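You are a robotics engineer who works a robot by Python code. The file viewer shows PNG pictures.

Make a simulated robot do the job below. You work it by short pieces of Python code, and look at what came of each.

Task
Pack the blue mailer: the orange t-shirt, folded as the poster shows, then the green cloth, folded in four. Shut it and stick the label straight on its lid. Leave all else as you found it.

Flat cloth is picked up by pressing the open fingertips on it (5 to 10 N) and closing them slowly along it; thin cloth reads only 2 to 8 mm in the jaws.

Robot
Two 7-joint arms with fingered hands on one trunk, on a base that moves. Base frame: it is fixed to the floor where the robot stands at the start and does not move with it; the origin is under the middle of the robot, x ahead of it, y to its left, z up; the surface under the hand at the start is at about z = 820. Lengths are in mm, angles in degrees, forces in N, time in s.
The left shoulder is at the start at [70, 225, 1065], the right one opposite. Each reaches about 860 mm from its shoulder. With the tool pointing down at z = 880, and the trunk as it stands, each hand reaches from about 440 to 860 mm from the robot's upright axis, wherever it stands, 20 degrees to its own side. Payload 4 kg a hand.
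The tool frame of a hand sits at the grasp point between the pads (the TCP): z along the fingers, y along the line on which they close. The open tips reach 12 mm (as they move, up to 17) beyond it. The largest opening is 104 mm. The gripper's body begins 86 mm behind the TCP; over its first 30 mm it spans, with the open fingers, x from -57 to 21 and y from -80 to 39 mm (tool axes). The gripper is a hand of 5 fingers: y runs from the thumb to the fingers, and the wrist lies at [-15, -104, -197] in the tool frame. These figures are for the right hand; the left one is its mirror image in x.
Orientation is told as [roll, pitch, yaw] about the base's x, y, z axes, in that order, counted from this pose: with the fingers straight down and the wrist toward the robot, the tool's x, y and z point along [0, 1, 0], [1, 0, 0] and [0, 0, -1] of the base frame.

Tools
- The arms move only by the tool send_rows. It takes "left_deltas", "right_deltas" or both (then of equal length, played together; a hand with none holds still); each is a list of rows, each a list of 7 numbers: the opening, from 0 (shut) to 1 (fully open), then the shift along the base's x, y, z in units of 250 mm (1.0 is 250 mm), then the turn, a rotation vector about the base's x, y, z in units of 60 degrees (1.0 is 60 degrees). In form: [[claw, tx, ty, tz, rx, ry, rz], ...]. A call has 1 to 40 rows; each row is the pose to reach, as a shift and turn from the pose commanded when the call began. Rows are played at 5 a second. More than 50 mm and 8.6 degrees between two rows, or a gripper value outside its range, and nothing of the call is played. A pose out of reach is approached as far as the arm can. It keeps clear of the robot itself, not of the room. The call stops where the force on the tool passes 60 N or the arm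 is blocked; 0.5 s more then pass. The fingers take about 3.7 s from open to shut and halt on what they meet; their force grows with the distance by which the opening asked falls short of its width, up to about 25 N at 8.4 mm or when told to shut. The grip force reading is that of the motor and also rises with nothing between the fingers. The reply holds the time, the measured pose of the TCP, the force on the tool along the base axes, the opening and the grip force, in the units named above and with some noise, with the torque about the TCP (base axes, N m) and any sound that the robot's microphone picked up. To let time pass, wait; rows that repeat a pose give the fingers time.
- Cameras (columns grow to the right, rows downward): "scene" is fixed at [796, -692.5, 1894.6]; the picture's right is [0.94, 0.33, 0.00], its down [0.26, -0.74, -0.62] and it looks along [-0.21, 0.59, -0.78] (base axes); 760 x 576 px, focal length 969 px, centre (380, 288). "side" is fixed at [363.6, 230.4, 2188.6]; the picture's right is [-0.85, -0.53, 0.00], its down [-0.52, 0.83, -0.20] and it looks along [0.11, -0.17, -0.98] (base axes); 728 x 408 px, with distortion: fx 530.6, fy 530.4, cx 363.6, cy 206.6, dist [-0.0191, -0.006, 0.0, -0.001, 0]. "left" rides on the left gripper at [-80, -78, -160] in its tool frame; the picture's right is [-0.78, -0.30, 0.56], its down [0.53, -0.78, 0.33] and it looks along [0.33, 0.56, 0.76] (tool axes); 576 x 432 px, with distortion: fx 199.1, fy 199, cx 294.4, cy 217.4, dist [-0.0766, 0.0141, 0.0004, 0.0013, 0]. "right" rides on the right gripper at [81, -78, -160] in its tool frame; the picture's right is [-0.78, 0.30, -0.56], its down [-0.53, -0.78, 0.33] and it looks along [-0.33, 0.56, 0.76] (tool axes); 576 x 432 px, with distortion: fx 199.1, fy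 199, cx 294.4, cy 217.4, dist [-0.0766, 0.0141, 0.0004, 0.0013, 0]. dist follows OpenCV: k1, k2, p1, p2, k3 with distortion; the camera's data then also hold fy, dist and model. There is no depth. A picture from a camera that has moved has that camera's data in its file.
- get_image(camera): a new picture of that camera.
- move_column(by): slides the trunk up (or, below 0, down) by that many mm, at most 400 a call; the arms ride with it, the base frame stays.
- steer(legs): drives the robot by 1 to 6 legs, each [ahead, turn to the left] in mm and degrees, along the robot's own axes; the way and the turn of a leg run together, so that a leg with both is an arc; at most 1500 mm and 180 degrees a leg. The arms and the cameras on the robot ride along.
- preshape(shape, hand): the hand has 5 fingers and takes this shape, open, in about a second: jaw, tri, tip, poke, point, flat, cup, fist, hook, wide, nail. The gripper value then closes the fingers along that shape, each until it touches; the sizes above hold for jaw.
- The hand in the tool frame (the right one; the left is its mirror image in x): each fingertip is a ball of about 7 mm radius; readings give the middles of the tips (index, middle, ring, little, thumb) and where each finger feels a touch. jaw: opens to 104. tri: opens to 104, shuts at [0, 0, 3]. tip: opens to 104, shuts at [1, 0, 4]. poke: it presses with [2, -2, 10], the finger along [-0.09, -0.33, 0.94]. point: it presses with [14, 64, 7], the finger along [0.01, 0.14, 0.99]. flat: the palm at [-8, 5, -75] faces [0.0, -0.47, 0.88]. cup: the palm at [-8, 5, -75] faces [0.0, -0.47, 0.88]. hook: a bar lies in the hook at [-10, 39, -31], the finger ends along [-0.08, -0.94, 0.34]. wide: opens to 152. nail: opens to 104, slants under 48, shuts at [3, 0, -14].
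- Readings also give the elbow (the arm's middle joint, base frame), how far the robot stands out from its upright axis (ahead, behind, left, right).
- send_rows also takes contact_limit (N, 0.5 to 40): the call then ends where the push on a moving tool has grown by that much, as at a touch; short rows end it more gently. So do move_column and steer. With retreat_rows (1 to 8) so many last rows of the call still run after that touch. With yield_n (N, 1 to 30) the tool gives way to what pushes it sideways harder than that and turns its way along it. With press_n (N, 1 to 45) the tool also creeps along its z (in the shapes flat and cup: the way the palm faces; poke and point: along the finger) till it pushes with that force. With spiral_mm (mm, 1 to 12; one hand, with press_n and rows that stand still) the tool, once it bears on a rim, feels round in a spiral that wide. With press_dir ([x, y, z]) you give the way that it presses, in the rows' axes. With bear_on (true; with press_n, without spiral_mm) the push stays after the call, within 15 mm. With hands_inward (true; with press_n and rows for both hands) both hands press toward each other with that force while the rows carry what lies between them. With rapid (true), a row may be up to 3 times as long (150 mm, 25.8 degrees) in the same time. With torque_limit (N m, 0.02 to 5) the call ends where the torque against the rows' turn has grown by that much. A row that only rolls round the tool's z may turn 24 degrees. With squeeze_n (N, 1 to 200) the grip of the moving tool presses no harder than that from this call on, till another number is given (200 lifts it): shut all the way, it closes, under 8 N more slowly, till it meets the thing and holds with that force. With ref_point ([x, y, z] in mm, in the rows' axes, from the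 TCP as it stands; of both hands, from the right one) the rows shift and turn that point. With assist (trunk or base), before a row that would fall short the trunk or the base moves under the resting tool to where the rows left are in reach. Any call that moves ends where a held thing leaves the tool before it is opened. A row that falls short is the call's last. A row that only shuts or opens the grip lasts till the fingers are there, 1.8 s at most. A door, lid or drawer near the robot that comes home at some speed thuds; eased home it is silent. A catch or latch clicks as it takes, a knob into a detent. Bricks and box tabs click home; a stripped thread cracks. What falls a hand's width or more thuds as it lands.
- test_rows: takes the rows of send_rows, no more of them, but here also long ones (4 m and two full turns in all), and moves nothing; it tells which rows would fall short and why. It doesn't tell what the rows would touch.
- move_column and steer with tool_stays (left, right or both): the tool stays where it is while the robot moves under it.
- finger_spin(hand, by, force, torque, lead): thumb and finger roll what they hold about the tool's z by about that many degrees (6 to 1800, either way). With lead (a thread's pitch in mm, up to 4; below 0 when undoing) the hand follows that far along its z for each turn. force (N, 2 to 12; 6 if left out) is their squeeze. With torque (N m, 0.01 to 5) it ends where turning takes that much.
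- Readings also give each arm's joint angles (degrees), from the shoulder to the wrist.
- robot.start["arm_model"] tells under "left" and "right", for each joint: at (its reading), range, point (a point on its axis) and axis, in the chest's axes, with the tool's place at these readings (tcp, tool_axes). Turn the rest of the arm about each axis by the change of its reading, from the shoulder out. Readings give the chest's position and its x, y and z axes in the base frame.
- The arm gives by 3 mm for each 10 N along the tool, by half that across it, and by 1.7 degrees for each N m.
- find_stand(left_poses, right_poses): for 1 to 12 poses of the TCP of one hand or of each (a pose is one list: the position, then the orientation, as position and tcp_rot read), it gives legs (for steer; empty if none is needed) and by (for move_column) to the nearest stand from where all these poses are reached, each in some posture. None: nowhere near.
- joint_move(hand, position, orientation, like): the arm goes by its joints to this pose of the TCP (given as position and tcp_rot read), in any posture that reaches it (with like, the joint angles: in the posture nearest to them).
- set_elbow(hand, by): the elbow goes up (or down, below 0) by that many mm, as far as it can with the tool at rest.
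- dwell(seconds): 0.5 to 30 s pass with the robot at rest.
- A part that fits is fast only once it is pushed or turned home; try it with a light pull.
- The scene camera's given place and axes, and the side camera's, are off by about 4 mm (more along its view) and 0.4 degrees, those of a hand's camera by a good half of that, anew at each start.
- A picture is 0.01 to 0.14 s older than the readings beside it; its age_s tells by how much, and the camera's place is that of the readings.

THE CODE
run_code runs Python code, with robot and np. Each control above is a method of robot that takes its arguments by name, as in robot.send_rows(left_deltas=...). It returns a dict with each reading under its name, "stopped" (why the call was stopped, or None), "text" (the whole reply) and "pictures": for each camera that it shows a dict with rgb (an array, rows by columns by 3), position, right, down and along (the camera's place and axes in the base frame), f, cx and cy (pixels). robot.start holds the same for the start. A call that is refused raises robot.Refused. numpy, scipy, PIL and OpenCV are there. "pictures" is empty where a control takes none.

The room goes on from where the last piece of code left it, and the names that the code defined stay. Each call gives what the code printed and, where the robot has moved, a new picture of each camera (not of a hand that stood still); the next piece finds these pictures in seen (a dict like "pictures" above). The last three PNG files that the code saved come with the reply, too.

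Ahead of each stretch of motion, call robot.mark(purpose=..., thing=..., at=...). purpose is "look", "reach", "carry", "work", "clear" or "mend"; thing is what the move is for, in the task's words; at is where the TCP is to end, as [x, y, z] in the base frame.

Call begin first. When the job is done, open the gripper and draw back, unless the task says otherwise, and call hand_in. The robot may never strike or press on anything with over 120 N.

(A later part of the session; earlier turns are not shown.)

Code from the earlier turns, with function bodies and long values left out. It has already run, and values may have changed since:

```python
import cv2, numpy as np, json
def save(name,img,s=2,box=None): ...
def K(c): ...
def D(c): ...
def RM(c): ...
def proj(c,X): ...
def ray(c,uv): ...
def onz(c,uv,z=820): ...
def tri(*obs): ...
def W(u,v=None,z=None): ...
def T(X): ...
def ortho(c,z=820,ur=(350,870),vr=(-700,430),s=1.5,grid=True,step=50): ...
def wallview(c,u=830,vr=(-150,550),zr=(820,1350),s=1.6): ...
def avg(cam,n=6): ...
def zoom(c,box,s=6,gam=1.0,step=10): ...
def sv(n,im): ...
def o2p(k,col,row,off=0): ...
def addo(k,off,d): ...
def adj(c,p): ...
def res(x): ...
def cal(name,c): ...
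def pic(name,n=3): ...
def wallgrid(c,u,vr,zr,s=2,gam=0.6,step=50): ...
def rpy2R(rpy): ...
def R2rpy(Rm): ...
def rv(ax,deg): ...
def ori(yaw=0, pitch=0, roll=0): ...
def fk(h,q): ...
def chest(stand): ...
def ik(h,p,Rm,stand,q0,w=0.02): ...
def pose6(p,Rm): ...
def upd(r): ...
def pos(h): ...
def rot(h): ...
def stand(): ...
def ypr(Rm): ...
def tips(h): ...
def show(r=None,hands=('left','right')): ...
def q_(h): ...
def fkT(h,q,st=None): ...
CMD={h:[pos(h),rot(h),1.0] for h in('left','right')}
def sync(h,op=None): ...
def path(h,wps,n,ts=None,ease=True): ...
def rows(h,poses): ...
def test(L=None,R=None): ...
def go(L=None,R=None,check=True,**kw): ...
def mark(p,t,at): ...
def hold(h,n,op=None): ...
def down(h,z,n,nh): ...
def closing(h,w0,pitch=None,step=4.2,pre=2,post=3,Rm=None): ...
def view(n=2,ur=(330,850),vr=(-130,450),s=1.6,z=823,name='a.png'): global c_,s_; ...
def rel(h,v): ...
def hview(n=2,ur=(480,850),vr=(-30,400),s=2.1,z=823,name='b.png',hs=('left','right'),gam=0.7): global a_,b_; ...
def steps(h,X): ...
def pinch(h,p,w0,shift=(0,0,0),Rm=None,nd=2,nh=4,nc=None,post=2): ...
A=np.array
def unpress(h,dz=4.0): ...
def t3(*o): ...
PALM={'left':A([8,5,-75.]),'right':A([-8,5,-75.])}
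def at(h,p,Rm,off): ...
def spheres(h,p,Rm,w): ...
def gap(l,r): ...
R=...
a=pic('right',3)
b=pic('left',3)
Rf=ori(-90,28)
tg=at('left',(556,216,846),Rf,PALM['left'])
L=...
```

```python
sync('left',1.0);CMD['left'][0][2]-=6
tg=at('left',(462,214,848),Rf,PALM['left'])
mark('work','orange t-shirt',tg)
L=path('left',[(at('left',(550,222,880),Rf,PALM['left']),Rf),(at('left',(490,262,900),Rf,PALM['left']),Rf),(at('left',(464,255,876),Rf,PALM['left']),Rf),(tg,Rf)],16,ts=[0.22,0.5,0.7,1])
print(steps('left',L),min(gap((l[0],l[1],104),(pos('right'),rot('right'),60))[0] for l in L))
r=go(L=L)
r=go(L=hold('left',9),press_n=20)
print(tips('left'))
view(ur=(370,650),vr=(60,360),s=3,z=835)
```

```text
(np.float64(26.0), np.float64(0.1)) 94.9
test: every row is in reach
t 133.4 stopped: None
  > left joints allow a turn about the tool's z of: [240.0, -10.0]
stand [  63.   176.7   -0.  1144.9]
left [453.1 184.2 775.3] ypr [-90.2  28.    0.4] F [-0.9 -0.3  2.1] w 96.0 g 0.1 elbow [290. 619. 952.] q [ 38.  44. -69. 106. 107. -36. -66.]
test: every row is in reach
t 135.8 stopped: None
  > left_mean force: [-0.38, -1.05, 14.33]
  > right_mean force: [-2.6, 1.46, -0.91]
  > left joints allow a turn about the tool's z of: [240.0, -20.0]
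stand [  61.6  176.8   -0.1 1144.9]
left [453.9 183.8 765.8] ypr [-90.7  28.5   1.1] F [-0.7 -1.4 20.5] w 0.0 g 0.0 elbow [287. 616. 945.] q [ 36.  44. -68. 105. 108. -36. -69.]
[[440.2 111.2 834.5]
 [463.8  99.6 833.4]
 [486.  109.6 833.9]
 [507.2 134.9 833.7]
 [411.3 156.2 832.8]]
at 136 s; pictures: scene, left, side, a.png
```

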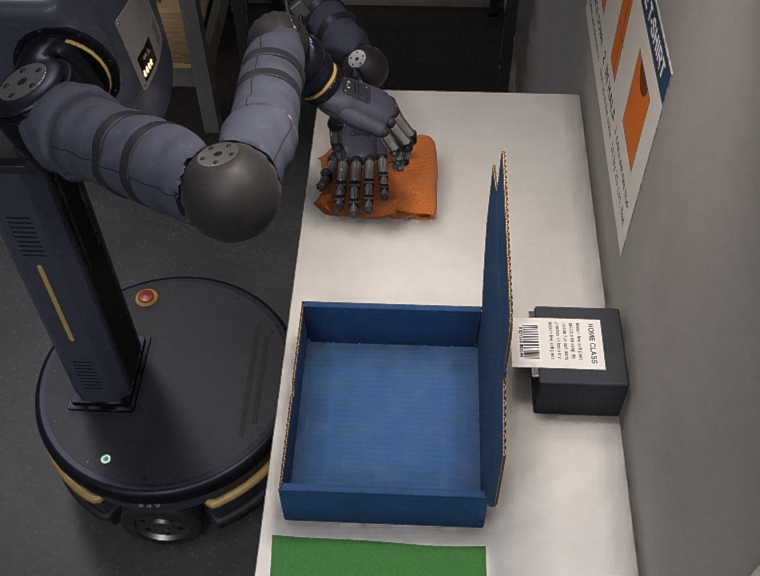

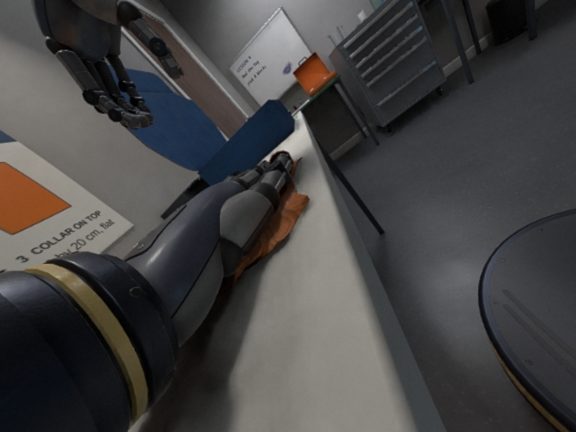

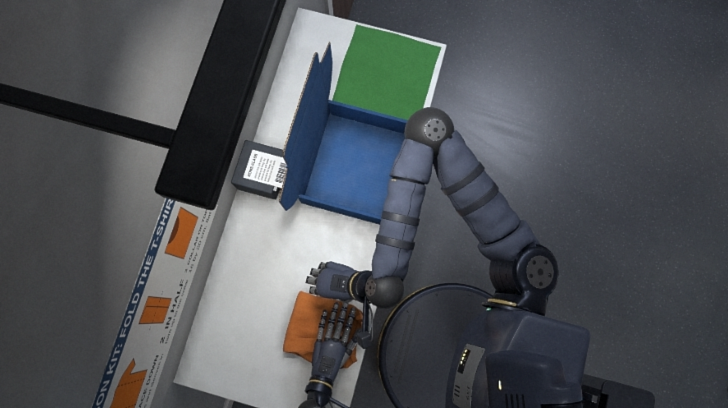

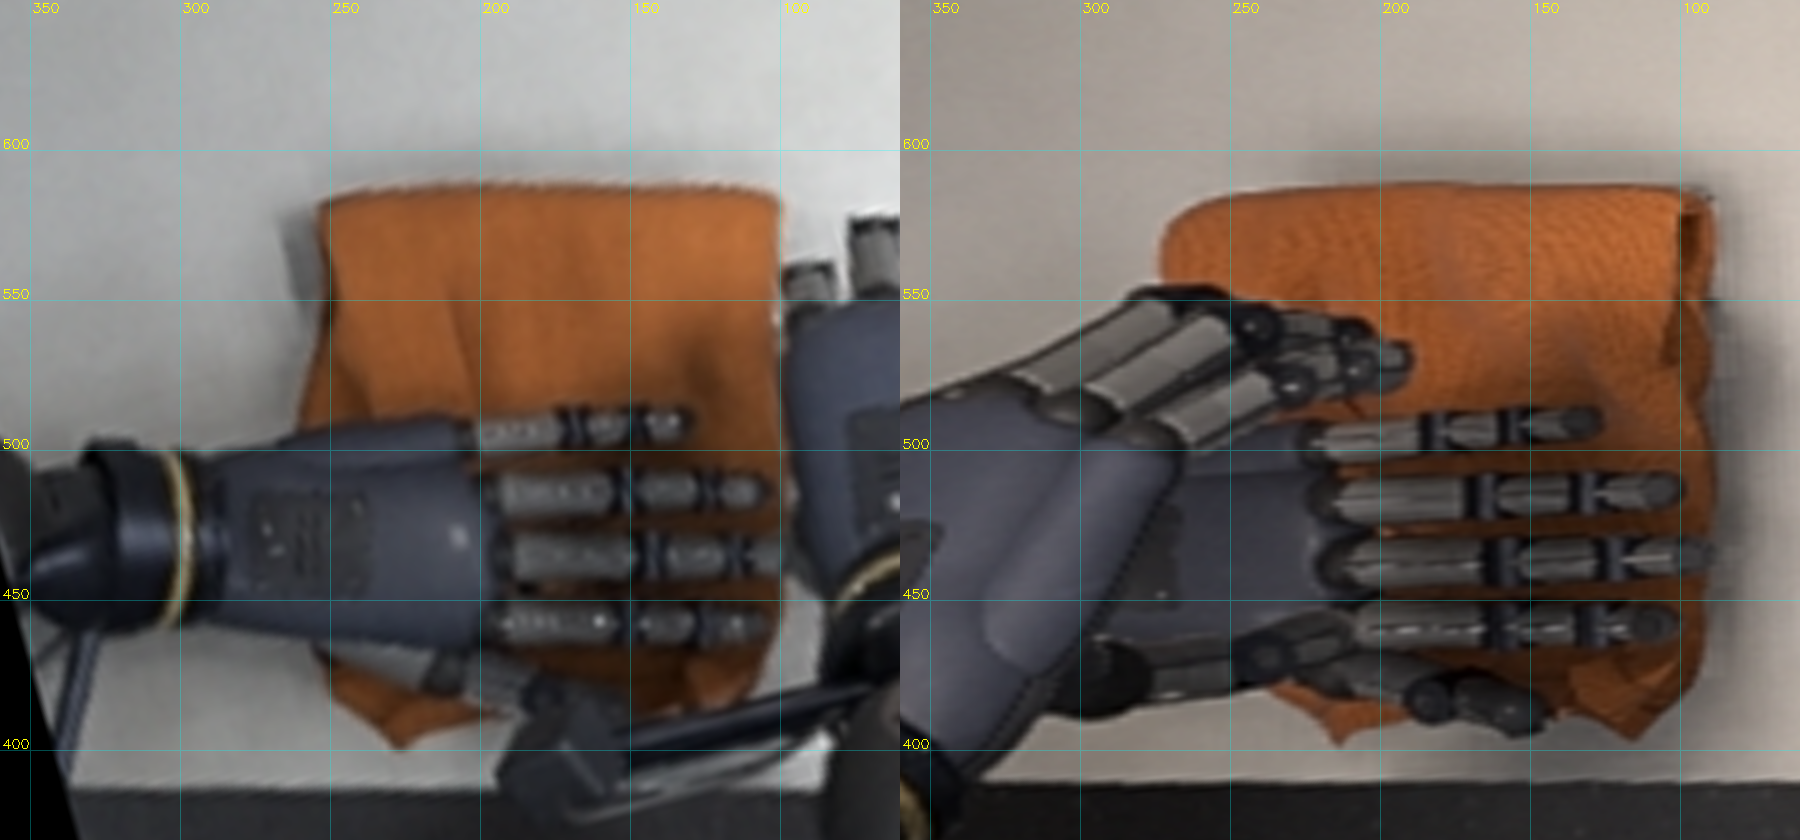

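```python
q=q_('right')
for p,o in [((566,180,845),ori(0,-8)),((480,150,1040),ori(20,0)),((520,-60,1060),ori(80,10)),((525,-150,1010),ori(90,20)),((525,-250,930),ori(90,25)),((525,-320,880),ori(90,15)),((525,-320,880),ori(90,0)),((525,-320,880),ori(90,-10))]:
    q,e,pts=ik('right',p,o,stand(),q);print(p,q.round(),round(e,1),'elbow',pts[3].round(),'wrist',pts[5].round())
sync('right',60/104)
X=path('right',[((480,150,1040),ori(20,0)),((520,-60,1060),ori(80,10)),((525,-150,1010),ori(90,20)),((525,-250,930),ori(90,25)),((525,-320,880),ori(90,10))],30)
test(R=X)
```

```text
(566, 180, 845) [  92.   17. -109.  104.   57.  -73.   96.] 0.0 elbow [ 452. -128. 1152.] wrist [ 490.  165. 1055.]
(480, 150, 1040) [112.  33. -93. 129.  74. -78.  81.] 0.0 elbow [ 398. -210. 1254.] wrist [ 387.  100. 1237.]
(520, -60, 1060) [ 87.  71. -70. 106. 126. -72. -45.] 0.0 elbow [ 258. -354. 1145.] wrist [ 511. -198. 1236.]
(525, -150, 1010) [ 76.  75. -70.  88. 142. -83. -78.] 0.0 elbow [ 235. -362. 1126.] wrist [ 540. -316. 1160.]
(525, -250, 930) [  67.   73.  -72.   64.  147.  -95. -101.] 0.0 elbow [ 240. -358. 1104.] wrist [ 540. -428. 1065.]
(525, -320, 880) [  68.   69.  -75.   50.  137.  -99. -110.] 0.0 elbow [ 260. -349. 1097.] wrist [ 540. -472. 1043.]
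(525, -320, 880) [  71.   74.  -76.   66.  124.  -90. -101.] 0.0 elbow [ 238. -360. 1113.] wrist [ 540. -424. 1077.]
(525, -320, 880) [ 73.  75. -77.  74. 114. -86. -93.] 0.0 elbow [ 232. -362. 1119.] wrist [ 540. -389. 1092.]
test: every row is in reach
at 136 s; pictures: scene, side
```

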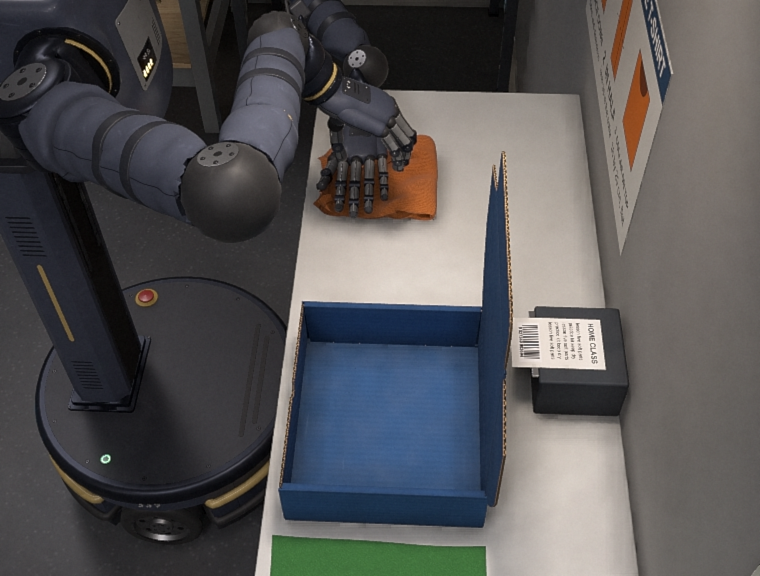

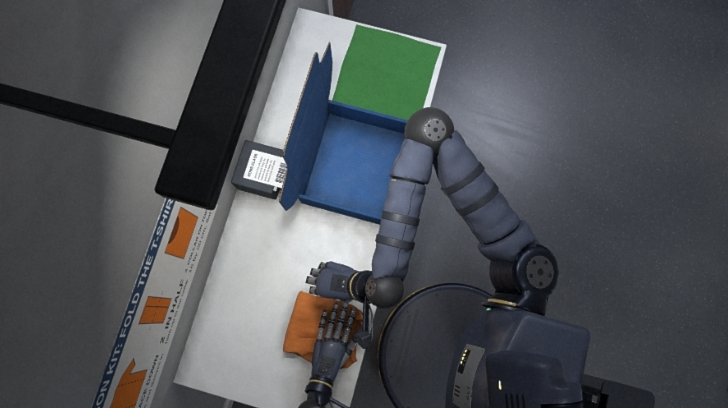

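```python
sync('left',1.0);CMD['left'][0][2]-=6
mark('reach','orange t-shirt',(568,184,838))
L=path('left',[((454,192,805),ori(-90,27),104),((455,300,860),ori(-78,20),104),((450,385,935),ori(-58,10),104)],16,ts=[0.22,0.6,1])
R=path('right',[((520,105,965),ori(3,-2),55),((563,170,915),ori(0,-8),46),((568,184,874),ori(0,-10),44)],16,ts=[0.35,0.72,1])
print(steps('left',L),steps('right',R),min(gap((l[0],l[1],104),(r_[0],r_[1],r_[2]*104))[0] for l,r_ in zip(L,R)))
r=go(L,R)
print(tips('right'))
view(ur=(370,650),vr=(60,360),s=3,z=835)
a=pic('right',3);b=pic('left',3)
sv('b.png',np.hstack([zoom(a,(120,170,380,430),3.5,0.5),zoom(b,(220,60,480,320),3.5,0.5)]))
```

```text
(np.float64(30.3), np.float64(4.2)) (np.float64(24.0), np.float64(1.4)) 63.2
test: every row is in reach
t 139.6 stopped: None
  > left joints allow a turn about the tool's z of: [190.0, -20.0]
  > right joints allow a turn about the tool's z of: [130.0, -180.0]
stand [  63.2  176.7   -0.1 1145.2]
left [449.6 386.  930.8] ypr [-57.4   9.4  -0.7] F [-0.7 -0.6  0.6] w 96.0 g 0.1 elbow [ 172.  729. 1127.] q [ 52.  86. -59. 135.  93. -41. -13.]
right [569.4 183.9 873.3] ypr [ -0.2 -10.3  -0.5] F [-2.4  0.1  1.6] w 44.6 g 0.0 elbow [ 453. -125. 1169.] q [  95.   17. -106.  102.   64.  -74.   92.]
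[[598.4 190.  864.3]
 [597.6 173.  863.4]
 [598.8 156.8 868.3]
 [603.6 140.9 879.6]
 [537.3 184.9 875.3]]
at 140 s; pictures: scene, right, left, side, a.png, b.png
```

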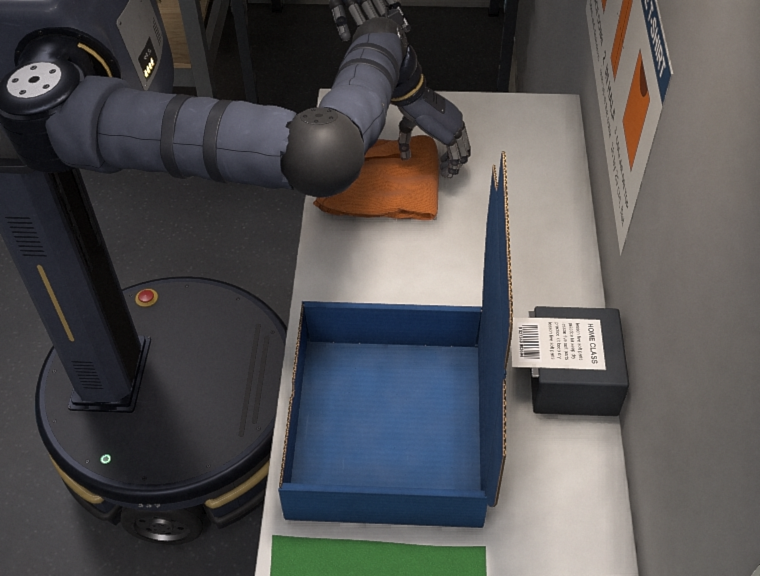

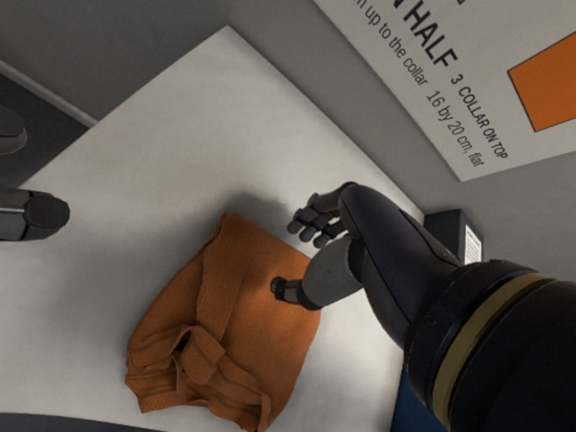

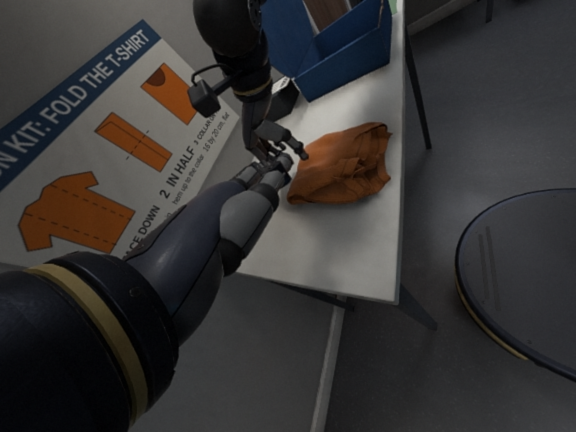

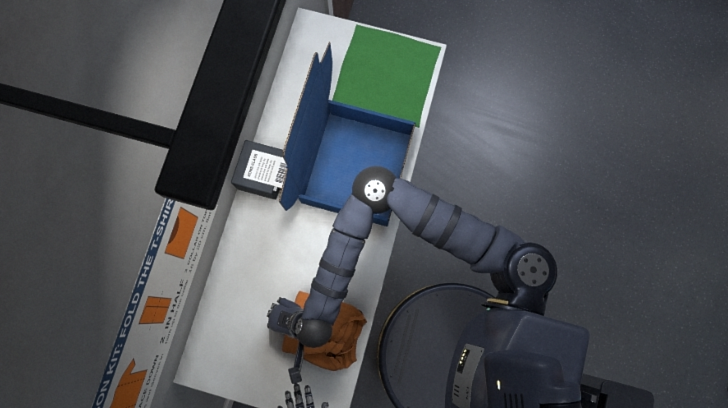

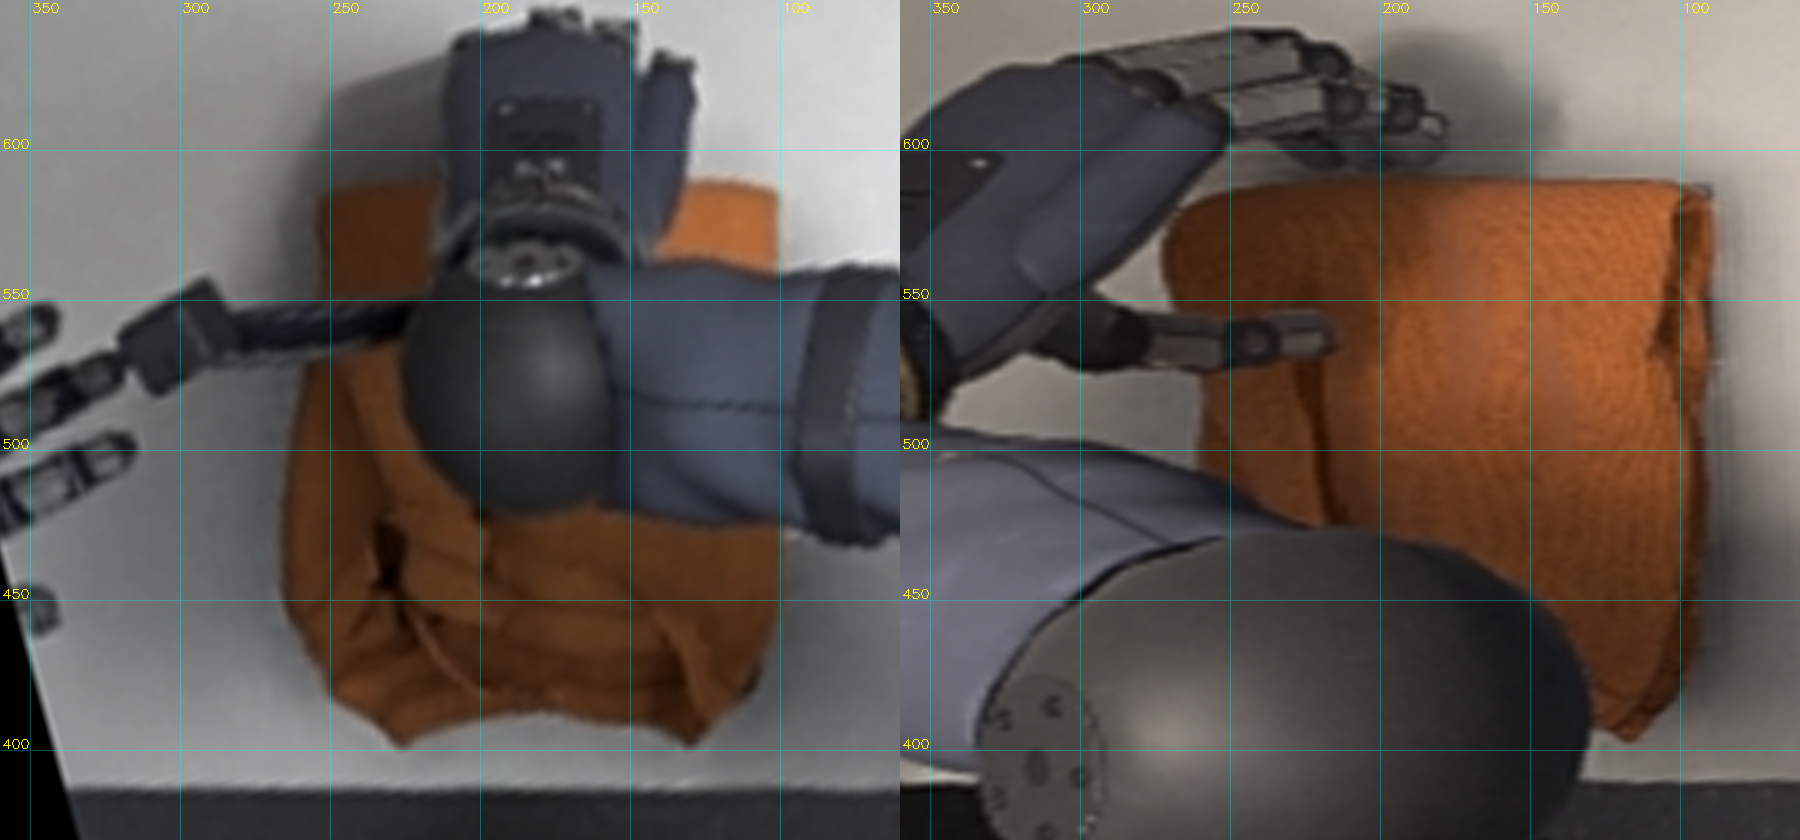

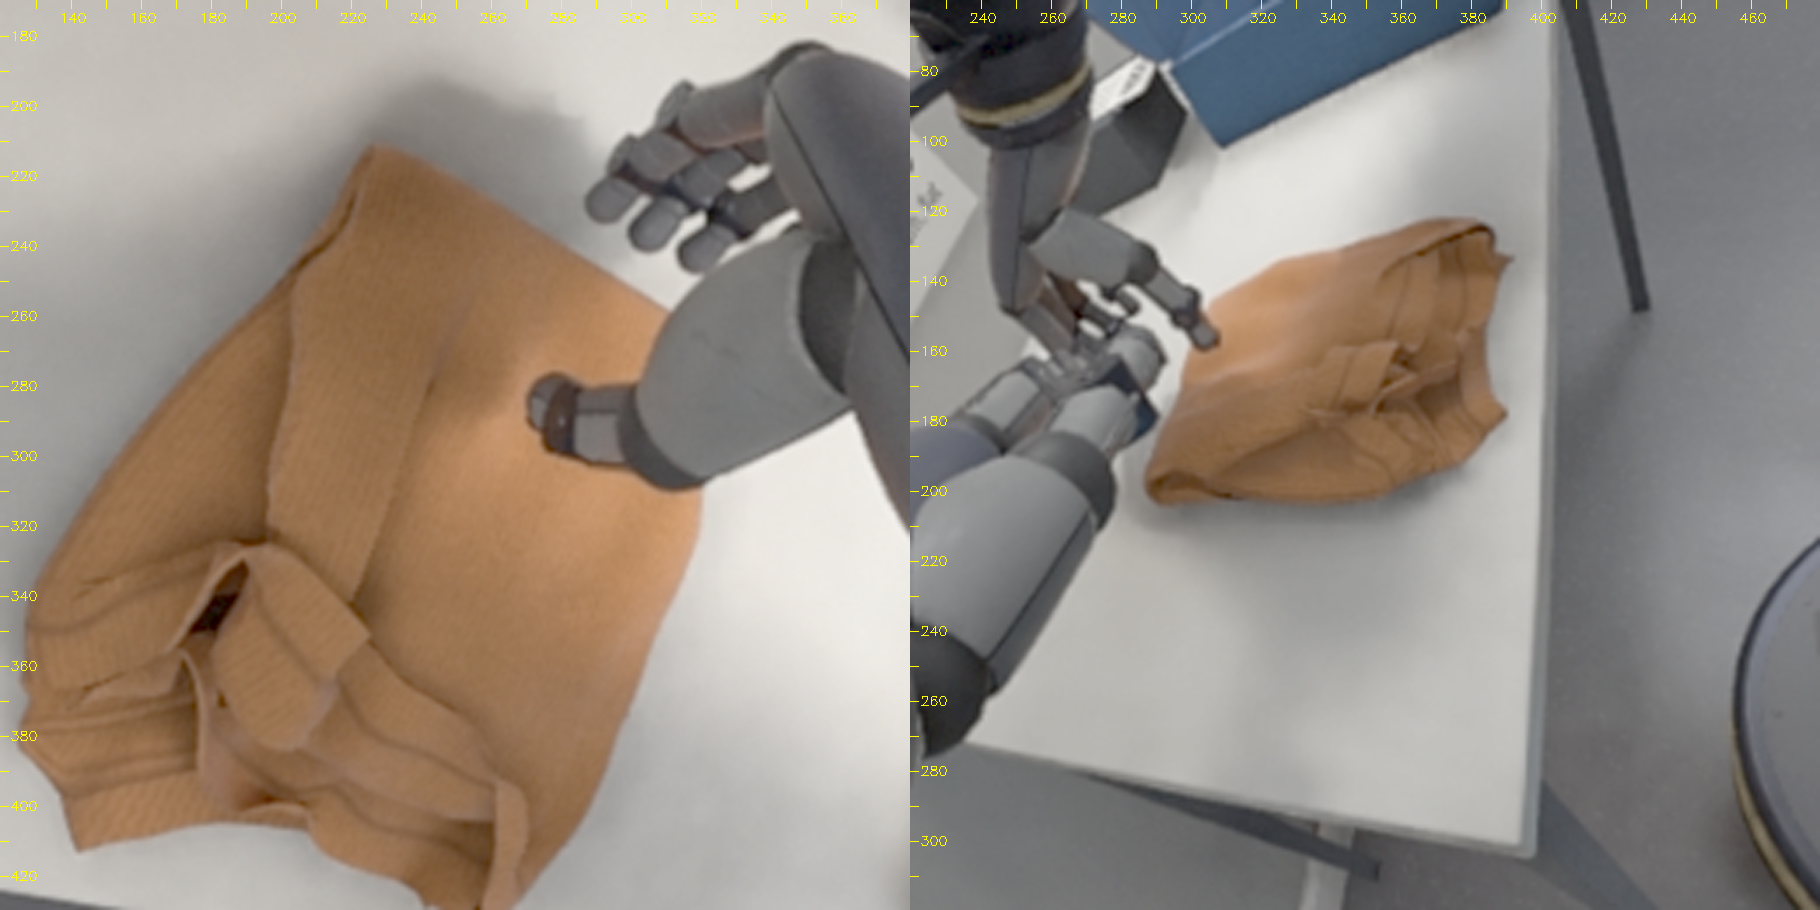

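```python
sync('right',44/104)
mark('carry','orange t-shirt',(525,-320,878))
R=pinch('right',(568,184,841),44,(0,0,-3),Rm=ori(0,-9),nd=4,nh=3,nc=9)
r=go(R=R,press_n=7,press_dir=[0,0,-1])
print(tips('right'))
a=pic('right',2);b=pic('left',2)
sv('b.png',np.hstack([zoom(a,(120,150,380,410),3.5,0.5),zoom(b,(230,90,410,270),5.056,0.5)[:910]]))
```

```text
test: every row is in reach
t 145.9 stopped: None
  > left_mean force: [-0.55, -1.4, 0.86]
  > right_mean force: [-0.8, -1.94, 8.24]
  > right_touch: [[7.2, 11.0, 10.1], -, -, -, -]
  > right joints allow a turn about the tool's z of: [120.0, -210.0]
stand [  62.1  176.6   -0.1 1145.2]
right [568.7 184.1 832.8] ypr [-0.1 -8.7  0.2] F [-0.9 -1.5  7.7] w 9.0 g 24.6 elbow [ 455. -123. 1142.] q [  90.   16. -109.  102.   57.  -72.   96.]
[[579.2 191.8 828.3]
 [578.9 174.2 826.8]
 [577.3 156.1 831.2]
 [579.1 140.7 843.4]
 [563.7 185.9 833.2]]
at 146 s; pictures: scene, right, side, b.png
```

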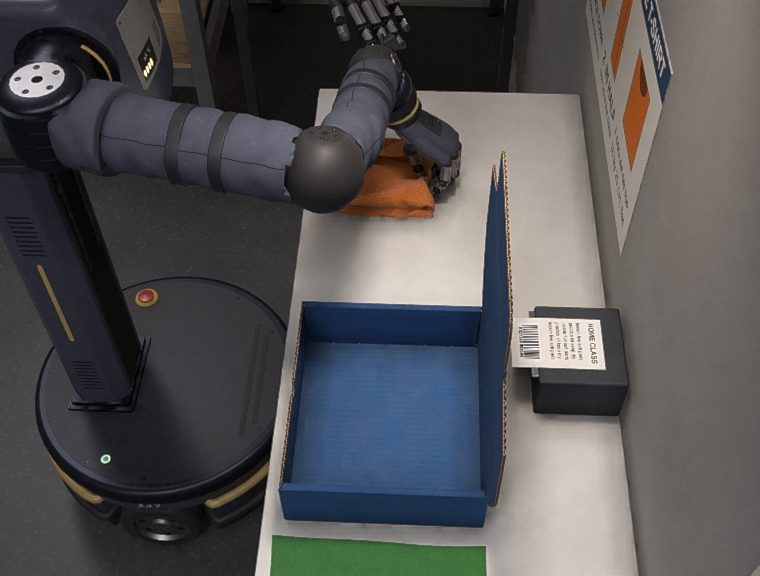

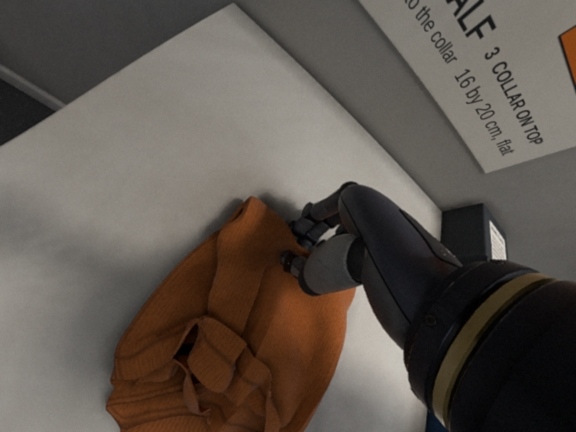

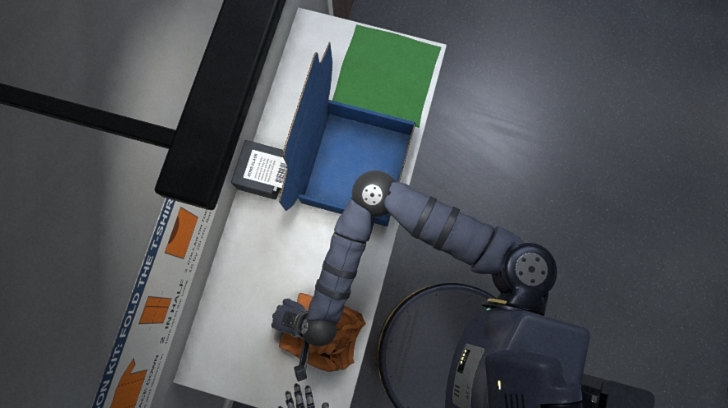

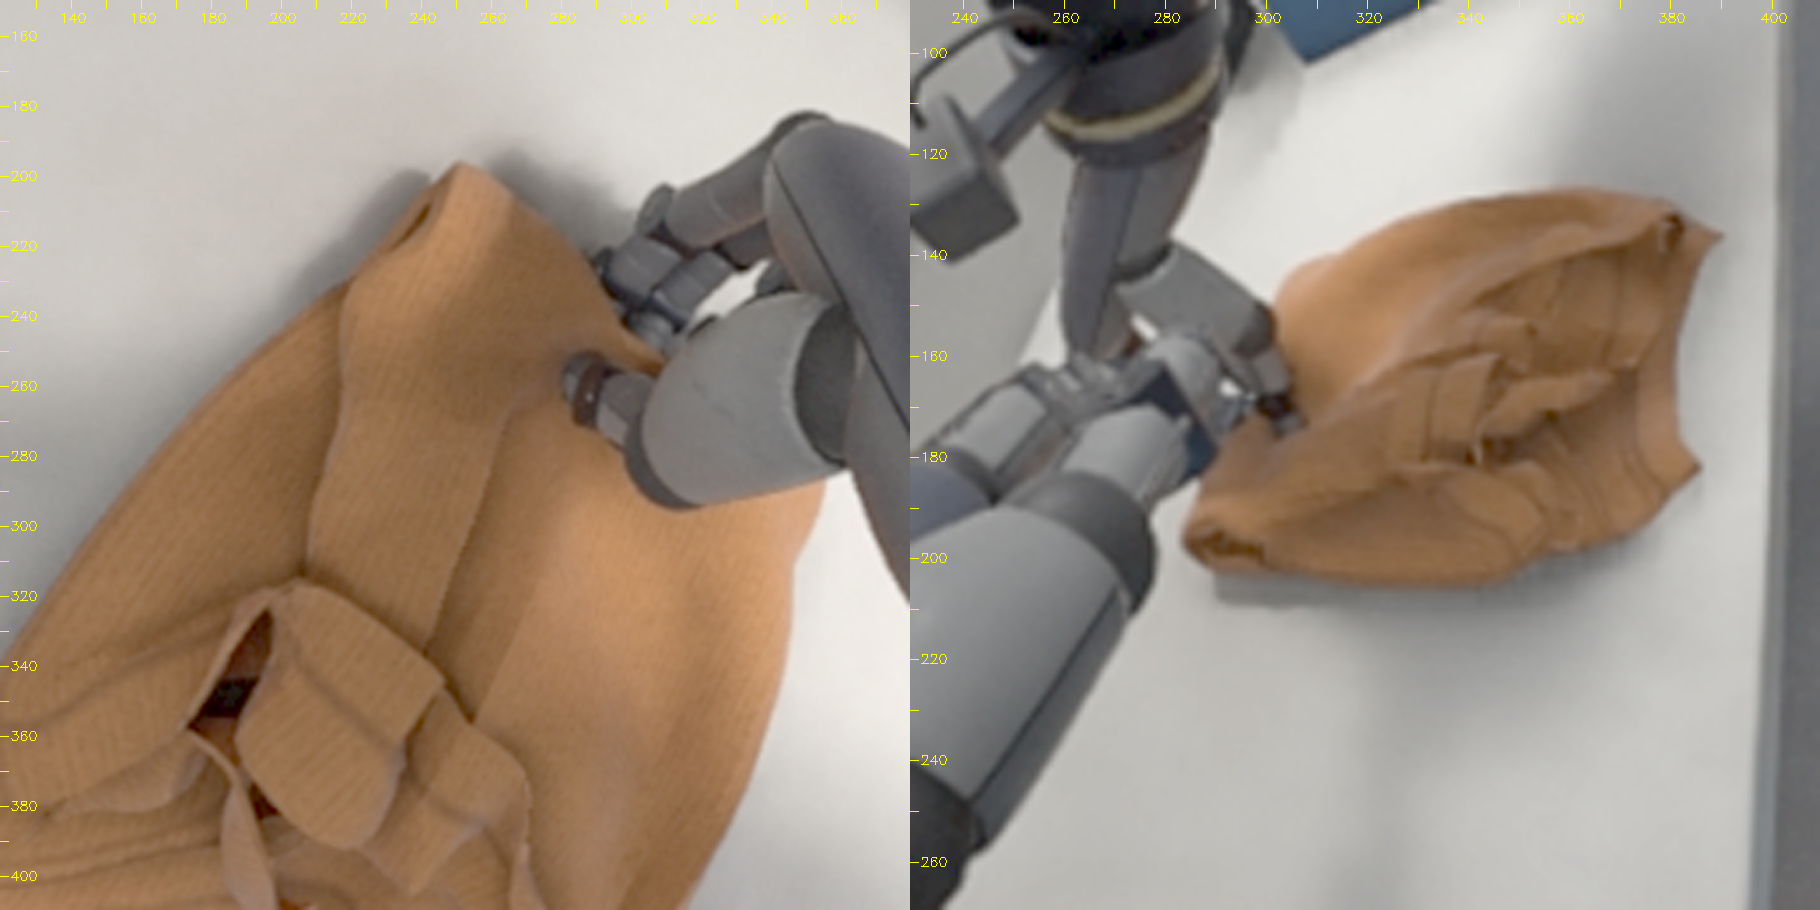

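```python
show(robot.preshape(shape='jaw',hand='left'),['left']);sync('left',1.0)
unpress('right',3)
R=path('right',[((560,182,880),ori(0,-8),0),((525,170,970),ori(4,-4),0),((505,140,1045),ori(15,0),0)],14)
r=go(R=R)
a=pic('right',2);b=pic('left',2);c=pic('scene',2)
sv('b.png',np.hstack([zoom(a,(120,170,380,430),3.5,0.5),zoom(b,(230,0,490,260),3.5,0.5)]))
```

```text
t 146.9 stopped: None
  > right_touch: [[6.9, 11.5, 11.6], -, -, -, -]
stand [  62.4  176.6   -0.1 1145.2]
left [448.7 385.7 930.9] ypr [-57.5   9.5  -0.7] F [-0.9 -1.   0.9] w 100.0 g 0.2 elbow [ 172.  729. 1127.] q [ 52.  86. -59. 135.  93. -41. -13.]
test: every row is in reach
t 150.1 stopped: None
  > right joints allow a turn about the tool's z of: [140.0, -230.0]
stand [  63.   176.7   -0.1 1144.7]
right [ 503.9  139.9 1044.2] ypr [15.1 -0.4  0. ] F [-2.7 -0.3  0.3] w 4.6 g 25.1 elbow [ 400. -212. 1250.] q [112.  33. -92. 126.  74. -80.  81.]
at 152 s; pictures: scene, right, left, side, b.png
```

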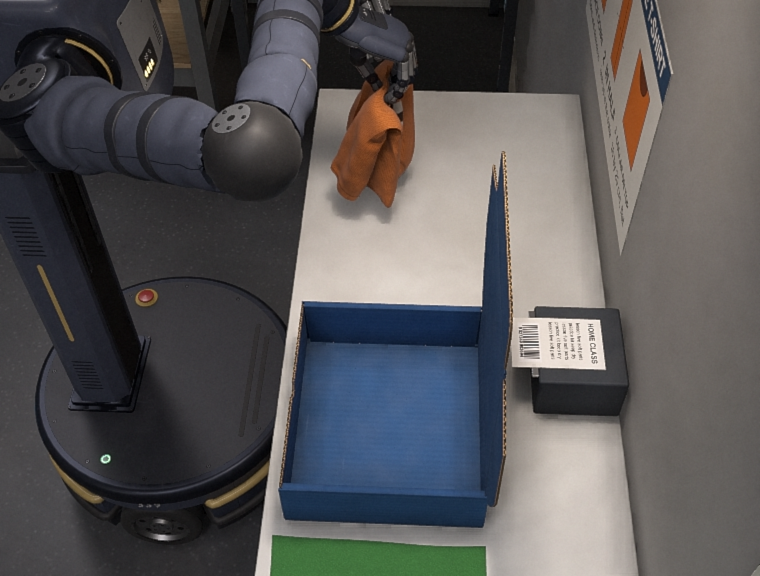

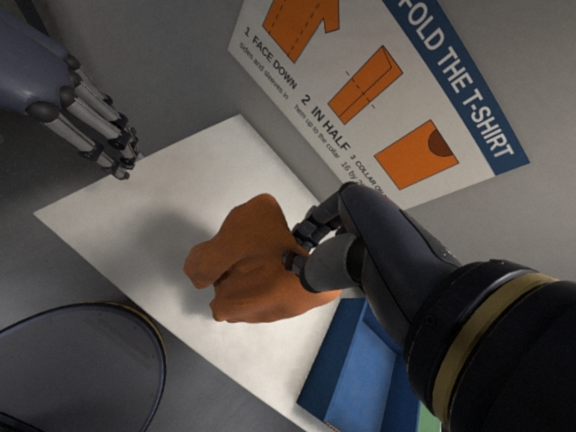

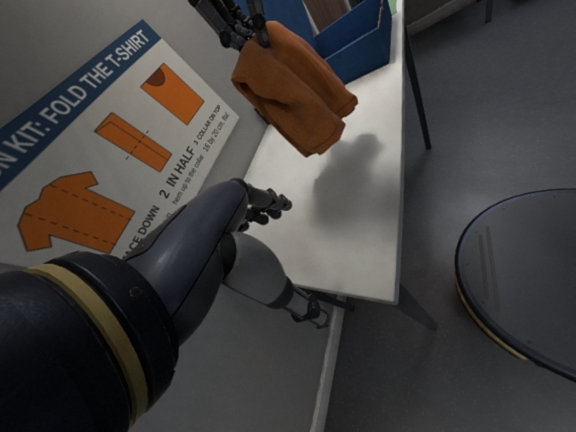

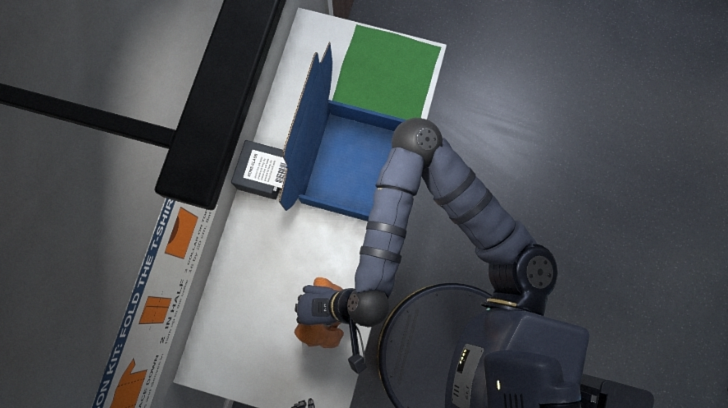

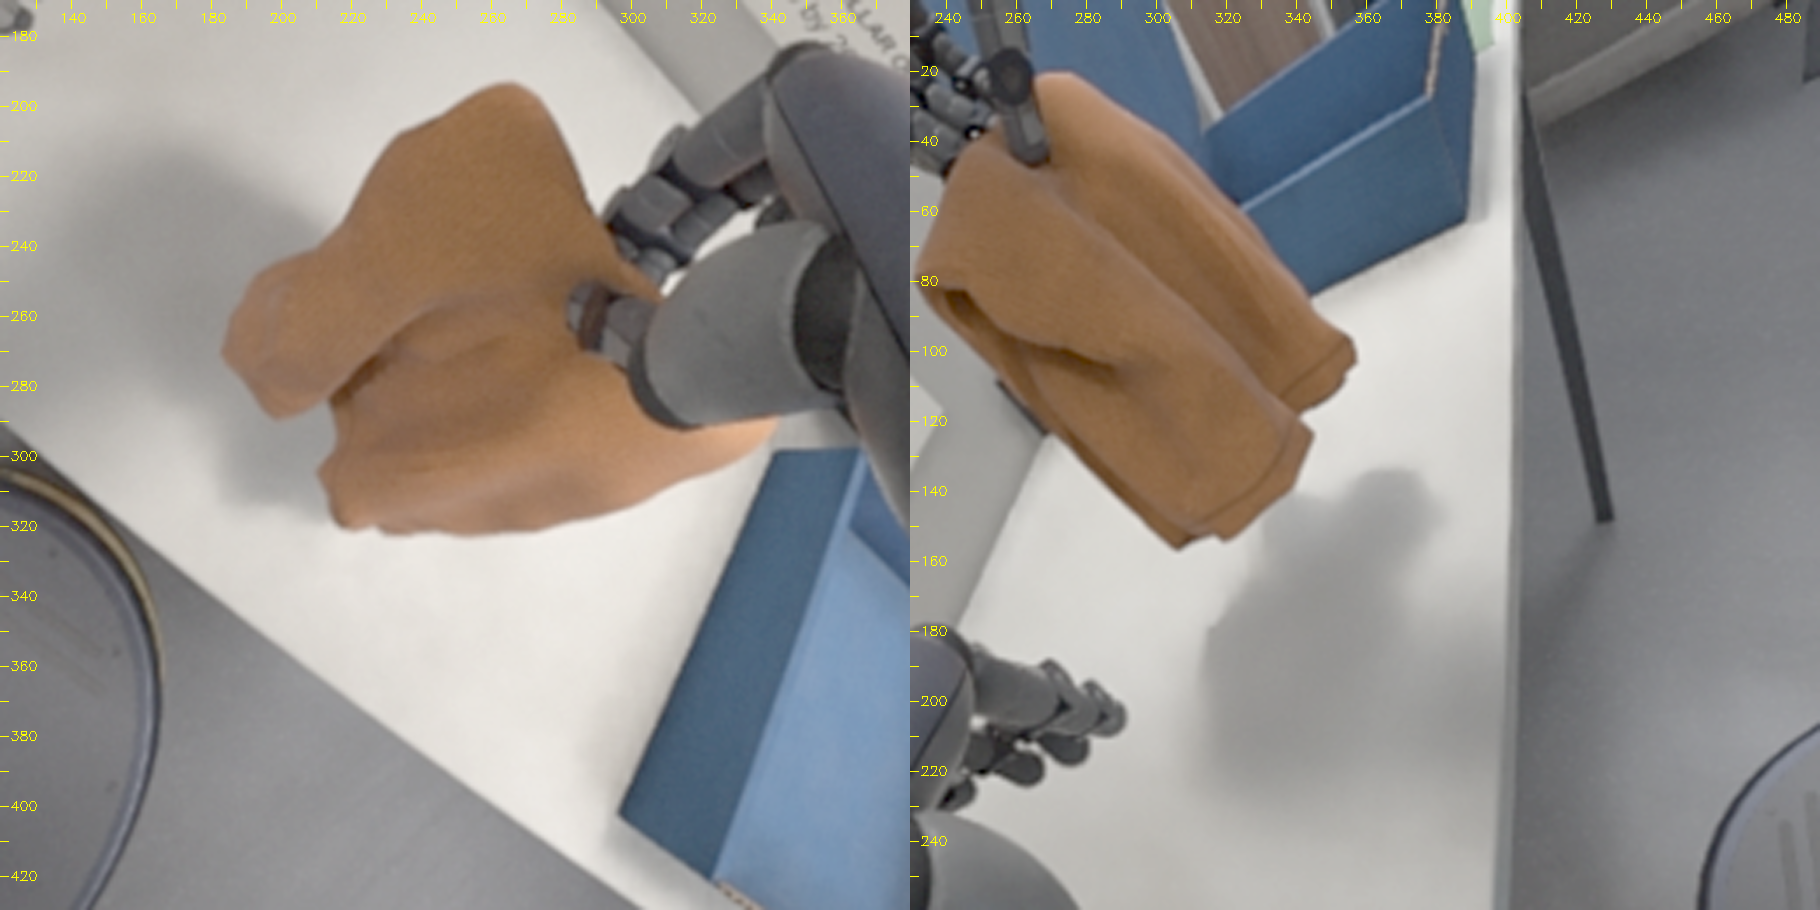

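```python
sync('right',0.0)
R=path('right',[((515,50,1050),ori(55,3),0),((530,-50,1050),ori(86,8),0),((536,-150,1046),ori(90,15),0),((538,-232,1000),ori(90,22),0)],26)
print(steps('right',R))
r=go(R=R)
view(n=1,ur=(370,700),vr=(-430,-30),s=2.25,z=898)
```

```text
(np.float64(25.7), np.float64(5.4))
test: every row is in reach
t 157.8 stopped: None
  > right joints allow a turn about the tool's z of: [260.0, -40.0]
stand [  63.1  176.7   -0.1 1145.6]
right [ 538.3 -232.2  999.7] ypr [89.8 22.2  0.3] F [-2.   0.5  0.9] w 0.1 g 24.6 elbow [ 246. -358. 1132.] q [ 81.  73. -78.  69. 146. -95. -90.]
at 159 s; pictures: scene, right, side, a.png
```

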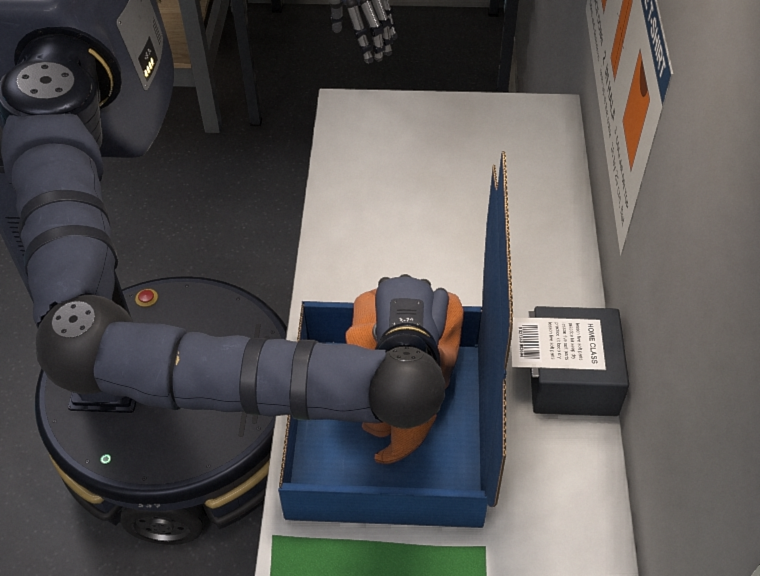

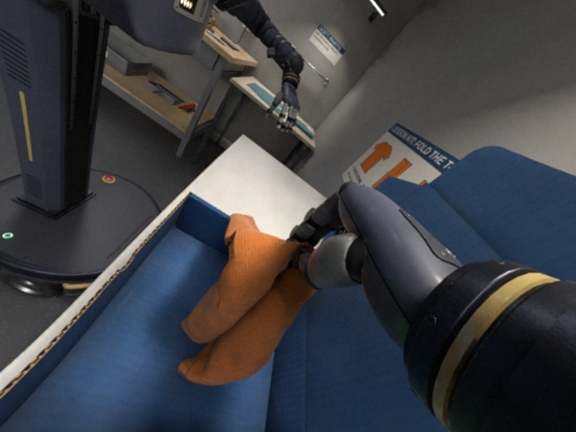

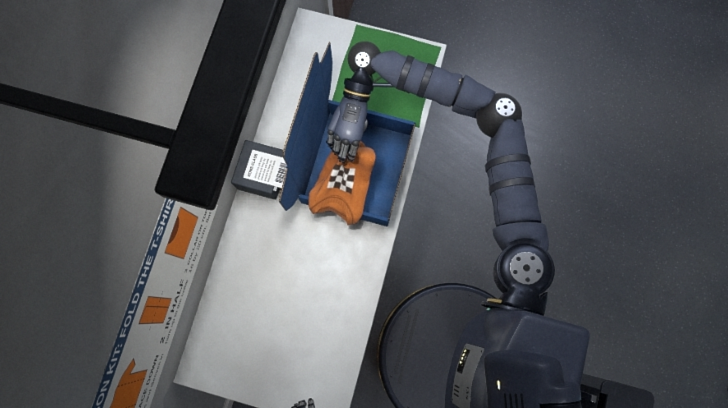

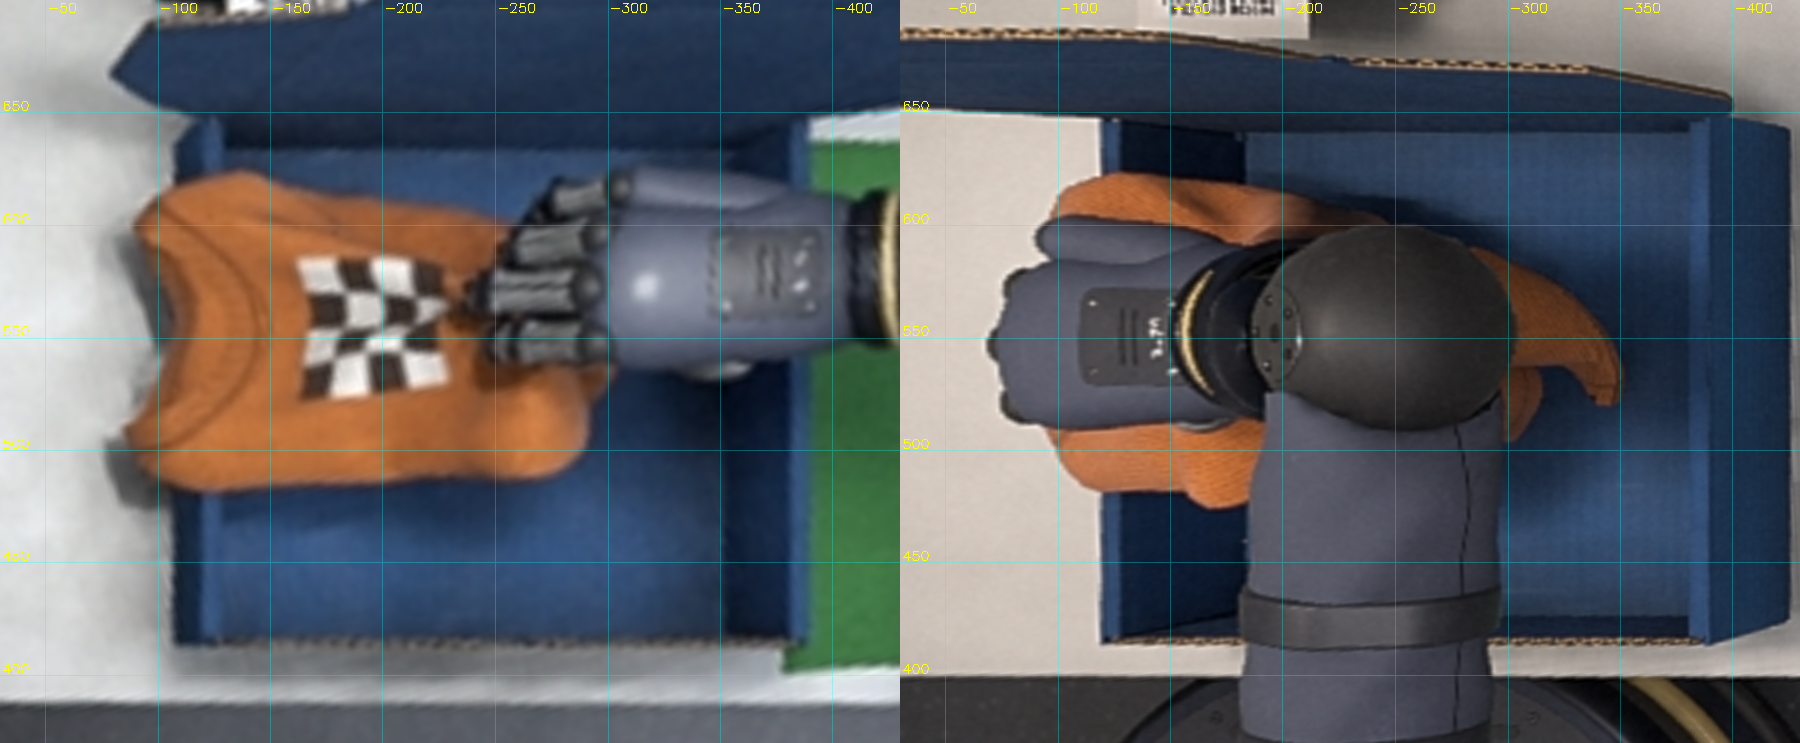

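```python
import inspect
print(T(pos('right')) if False else pos('right'), pos('left'), stand())
```

```text
[ 538.3 -232.2  999.7] [449.3 385.6 930.9] (np.float64(63.121225796343374), np.float64(176.73276678071625), np.float64(-0.05331878141096983), 1145.6)
at 159 s; pictures: none, as the robot has not moved
```

```python
s_=pic('side',3);c_=pic('scene',3);a_=pic('right',3);b_=pic('left',3)
def boxof(c,P,m=10):
    uv=proj(c,W(np.array(P,float)));h,w=c['rgb'].shape[:2]
    return (max(0,int(uv[:,0].min()-m)),max(0,int(uv[:,1].min()-m)),min(w,int(uv[:,0].max()+m)),min(h,int(uv[:,1].max()+m)))
PB=[(u,v,z) for u in(400,660) for v in (-400,-60) for z in (820,1050)]
sv('a.png',zoom(c_,boxof(c_,PB),3))
sv('b.png',zoom(s_,boxof(s_,PB),5))
sv('c.png',np.hstack([cv2.resize(a_['rgb'],None,fx=1.5,fy=1.5),cv2.resize(b_['rgb'],None,fx=1.5,fy=1.5)]))
print(tips('right'))
```

```text
[[ 535.3 -220.6 1000.4]
 [ 551.2 -217.4  998.6]
 [ 565.6 -229.4  999.5]
 [ 580.3 -232.8 1011.5]
 [ 545.2 -230.8 1001.9]]
at 160 s; pictures: a.png, b.png, c.png
```

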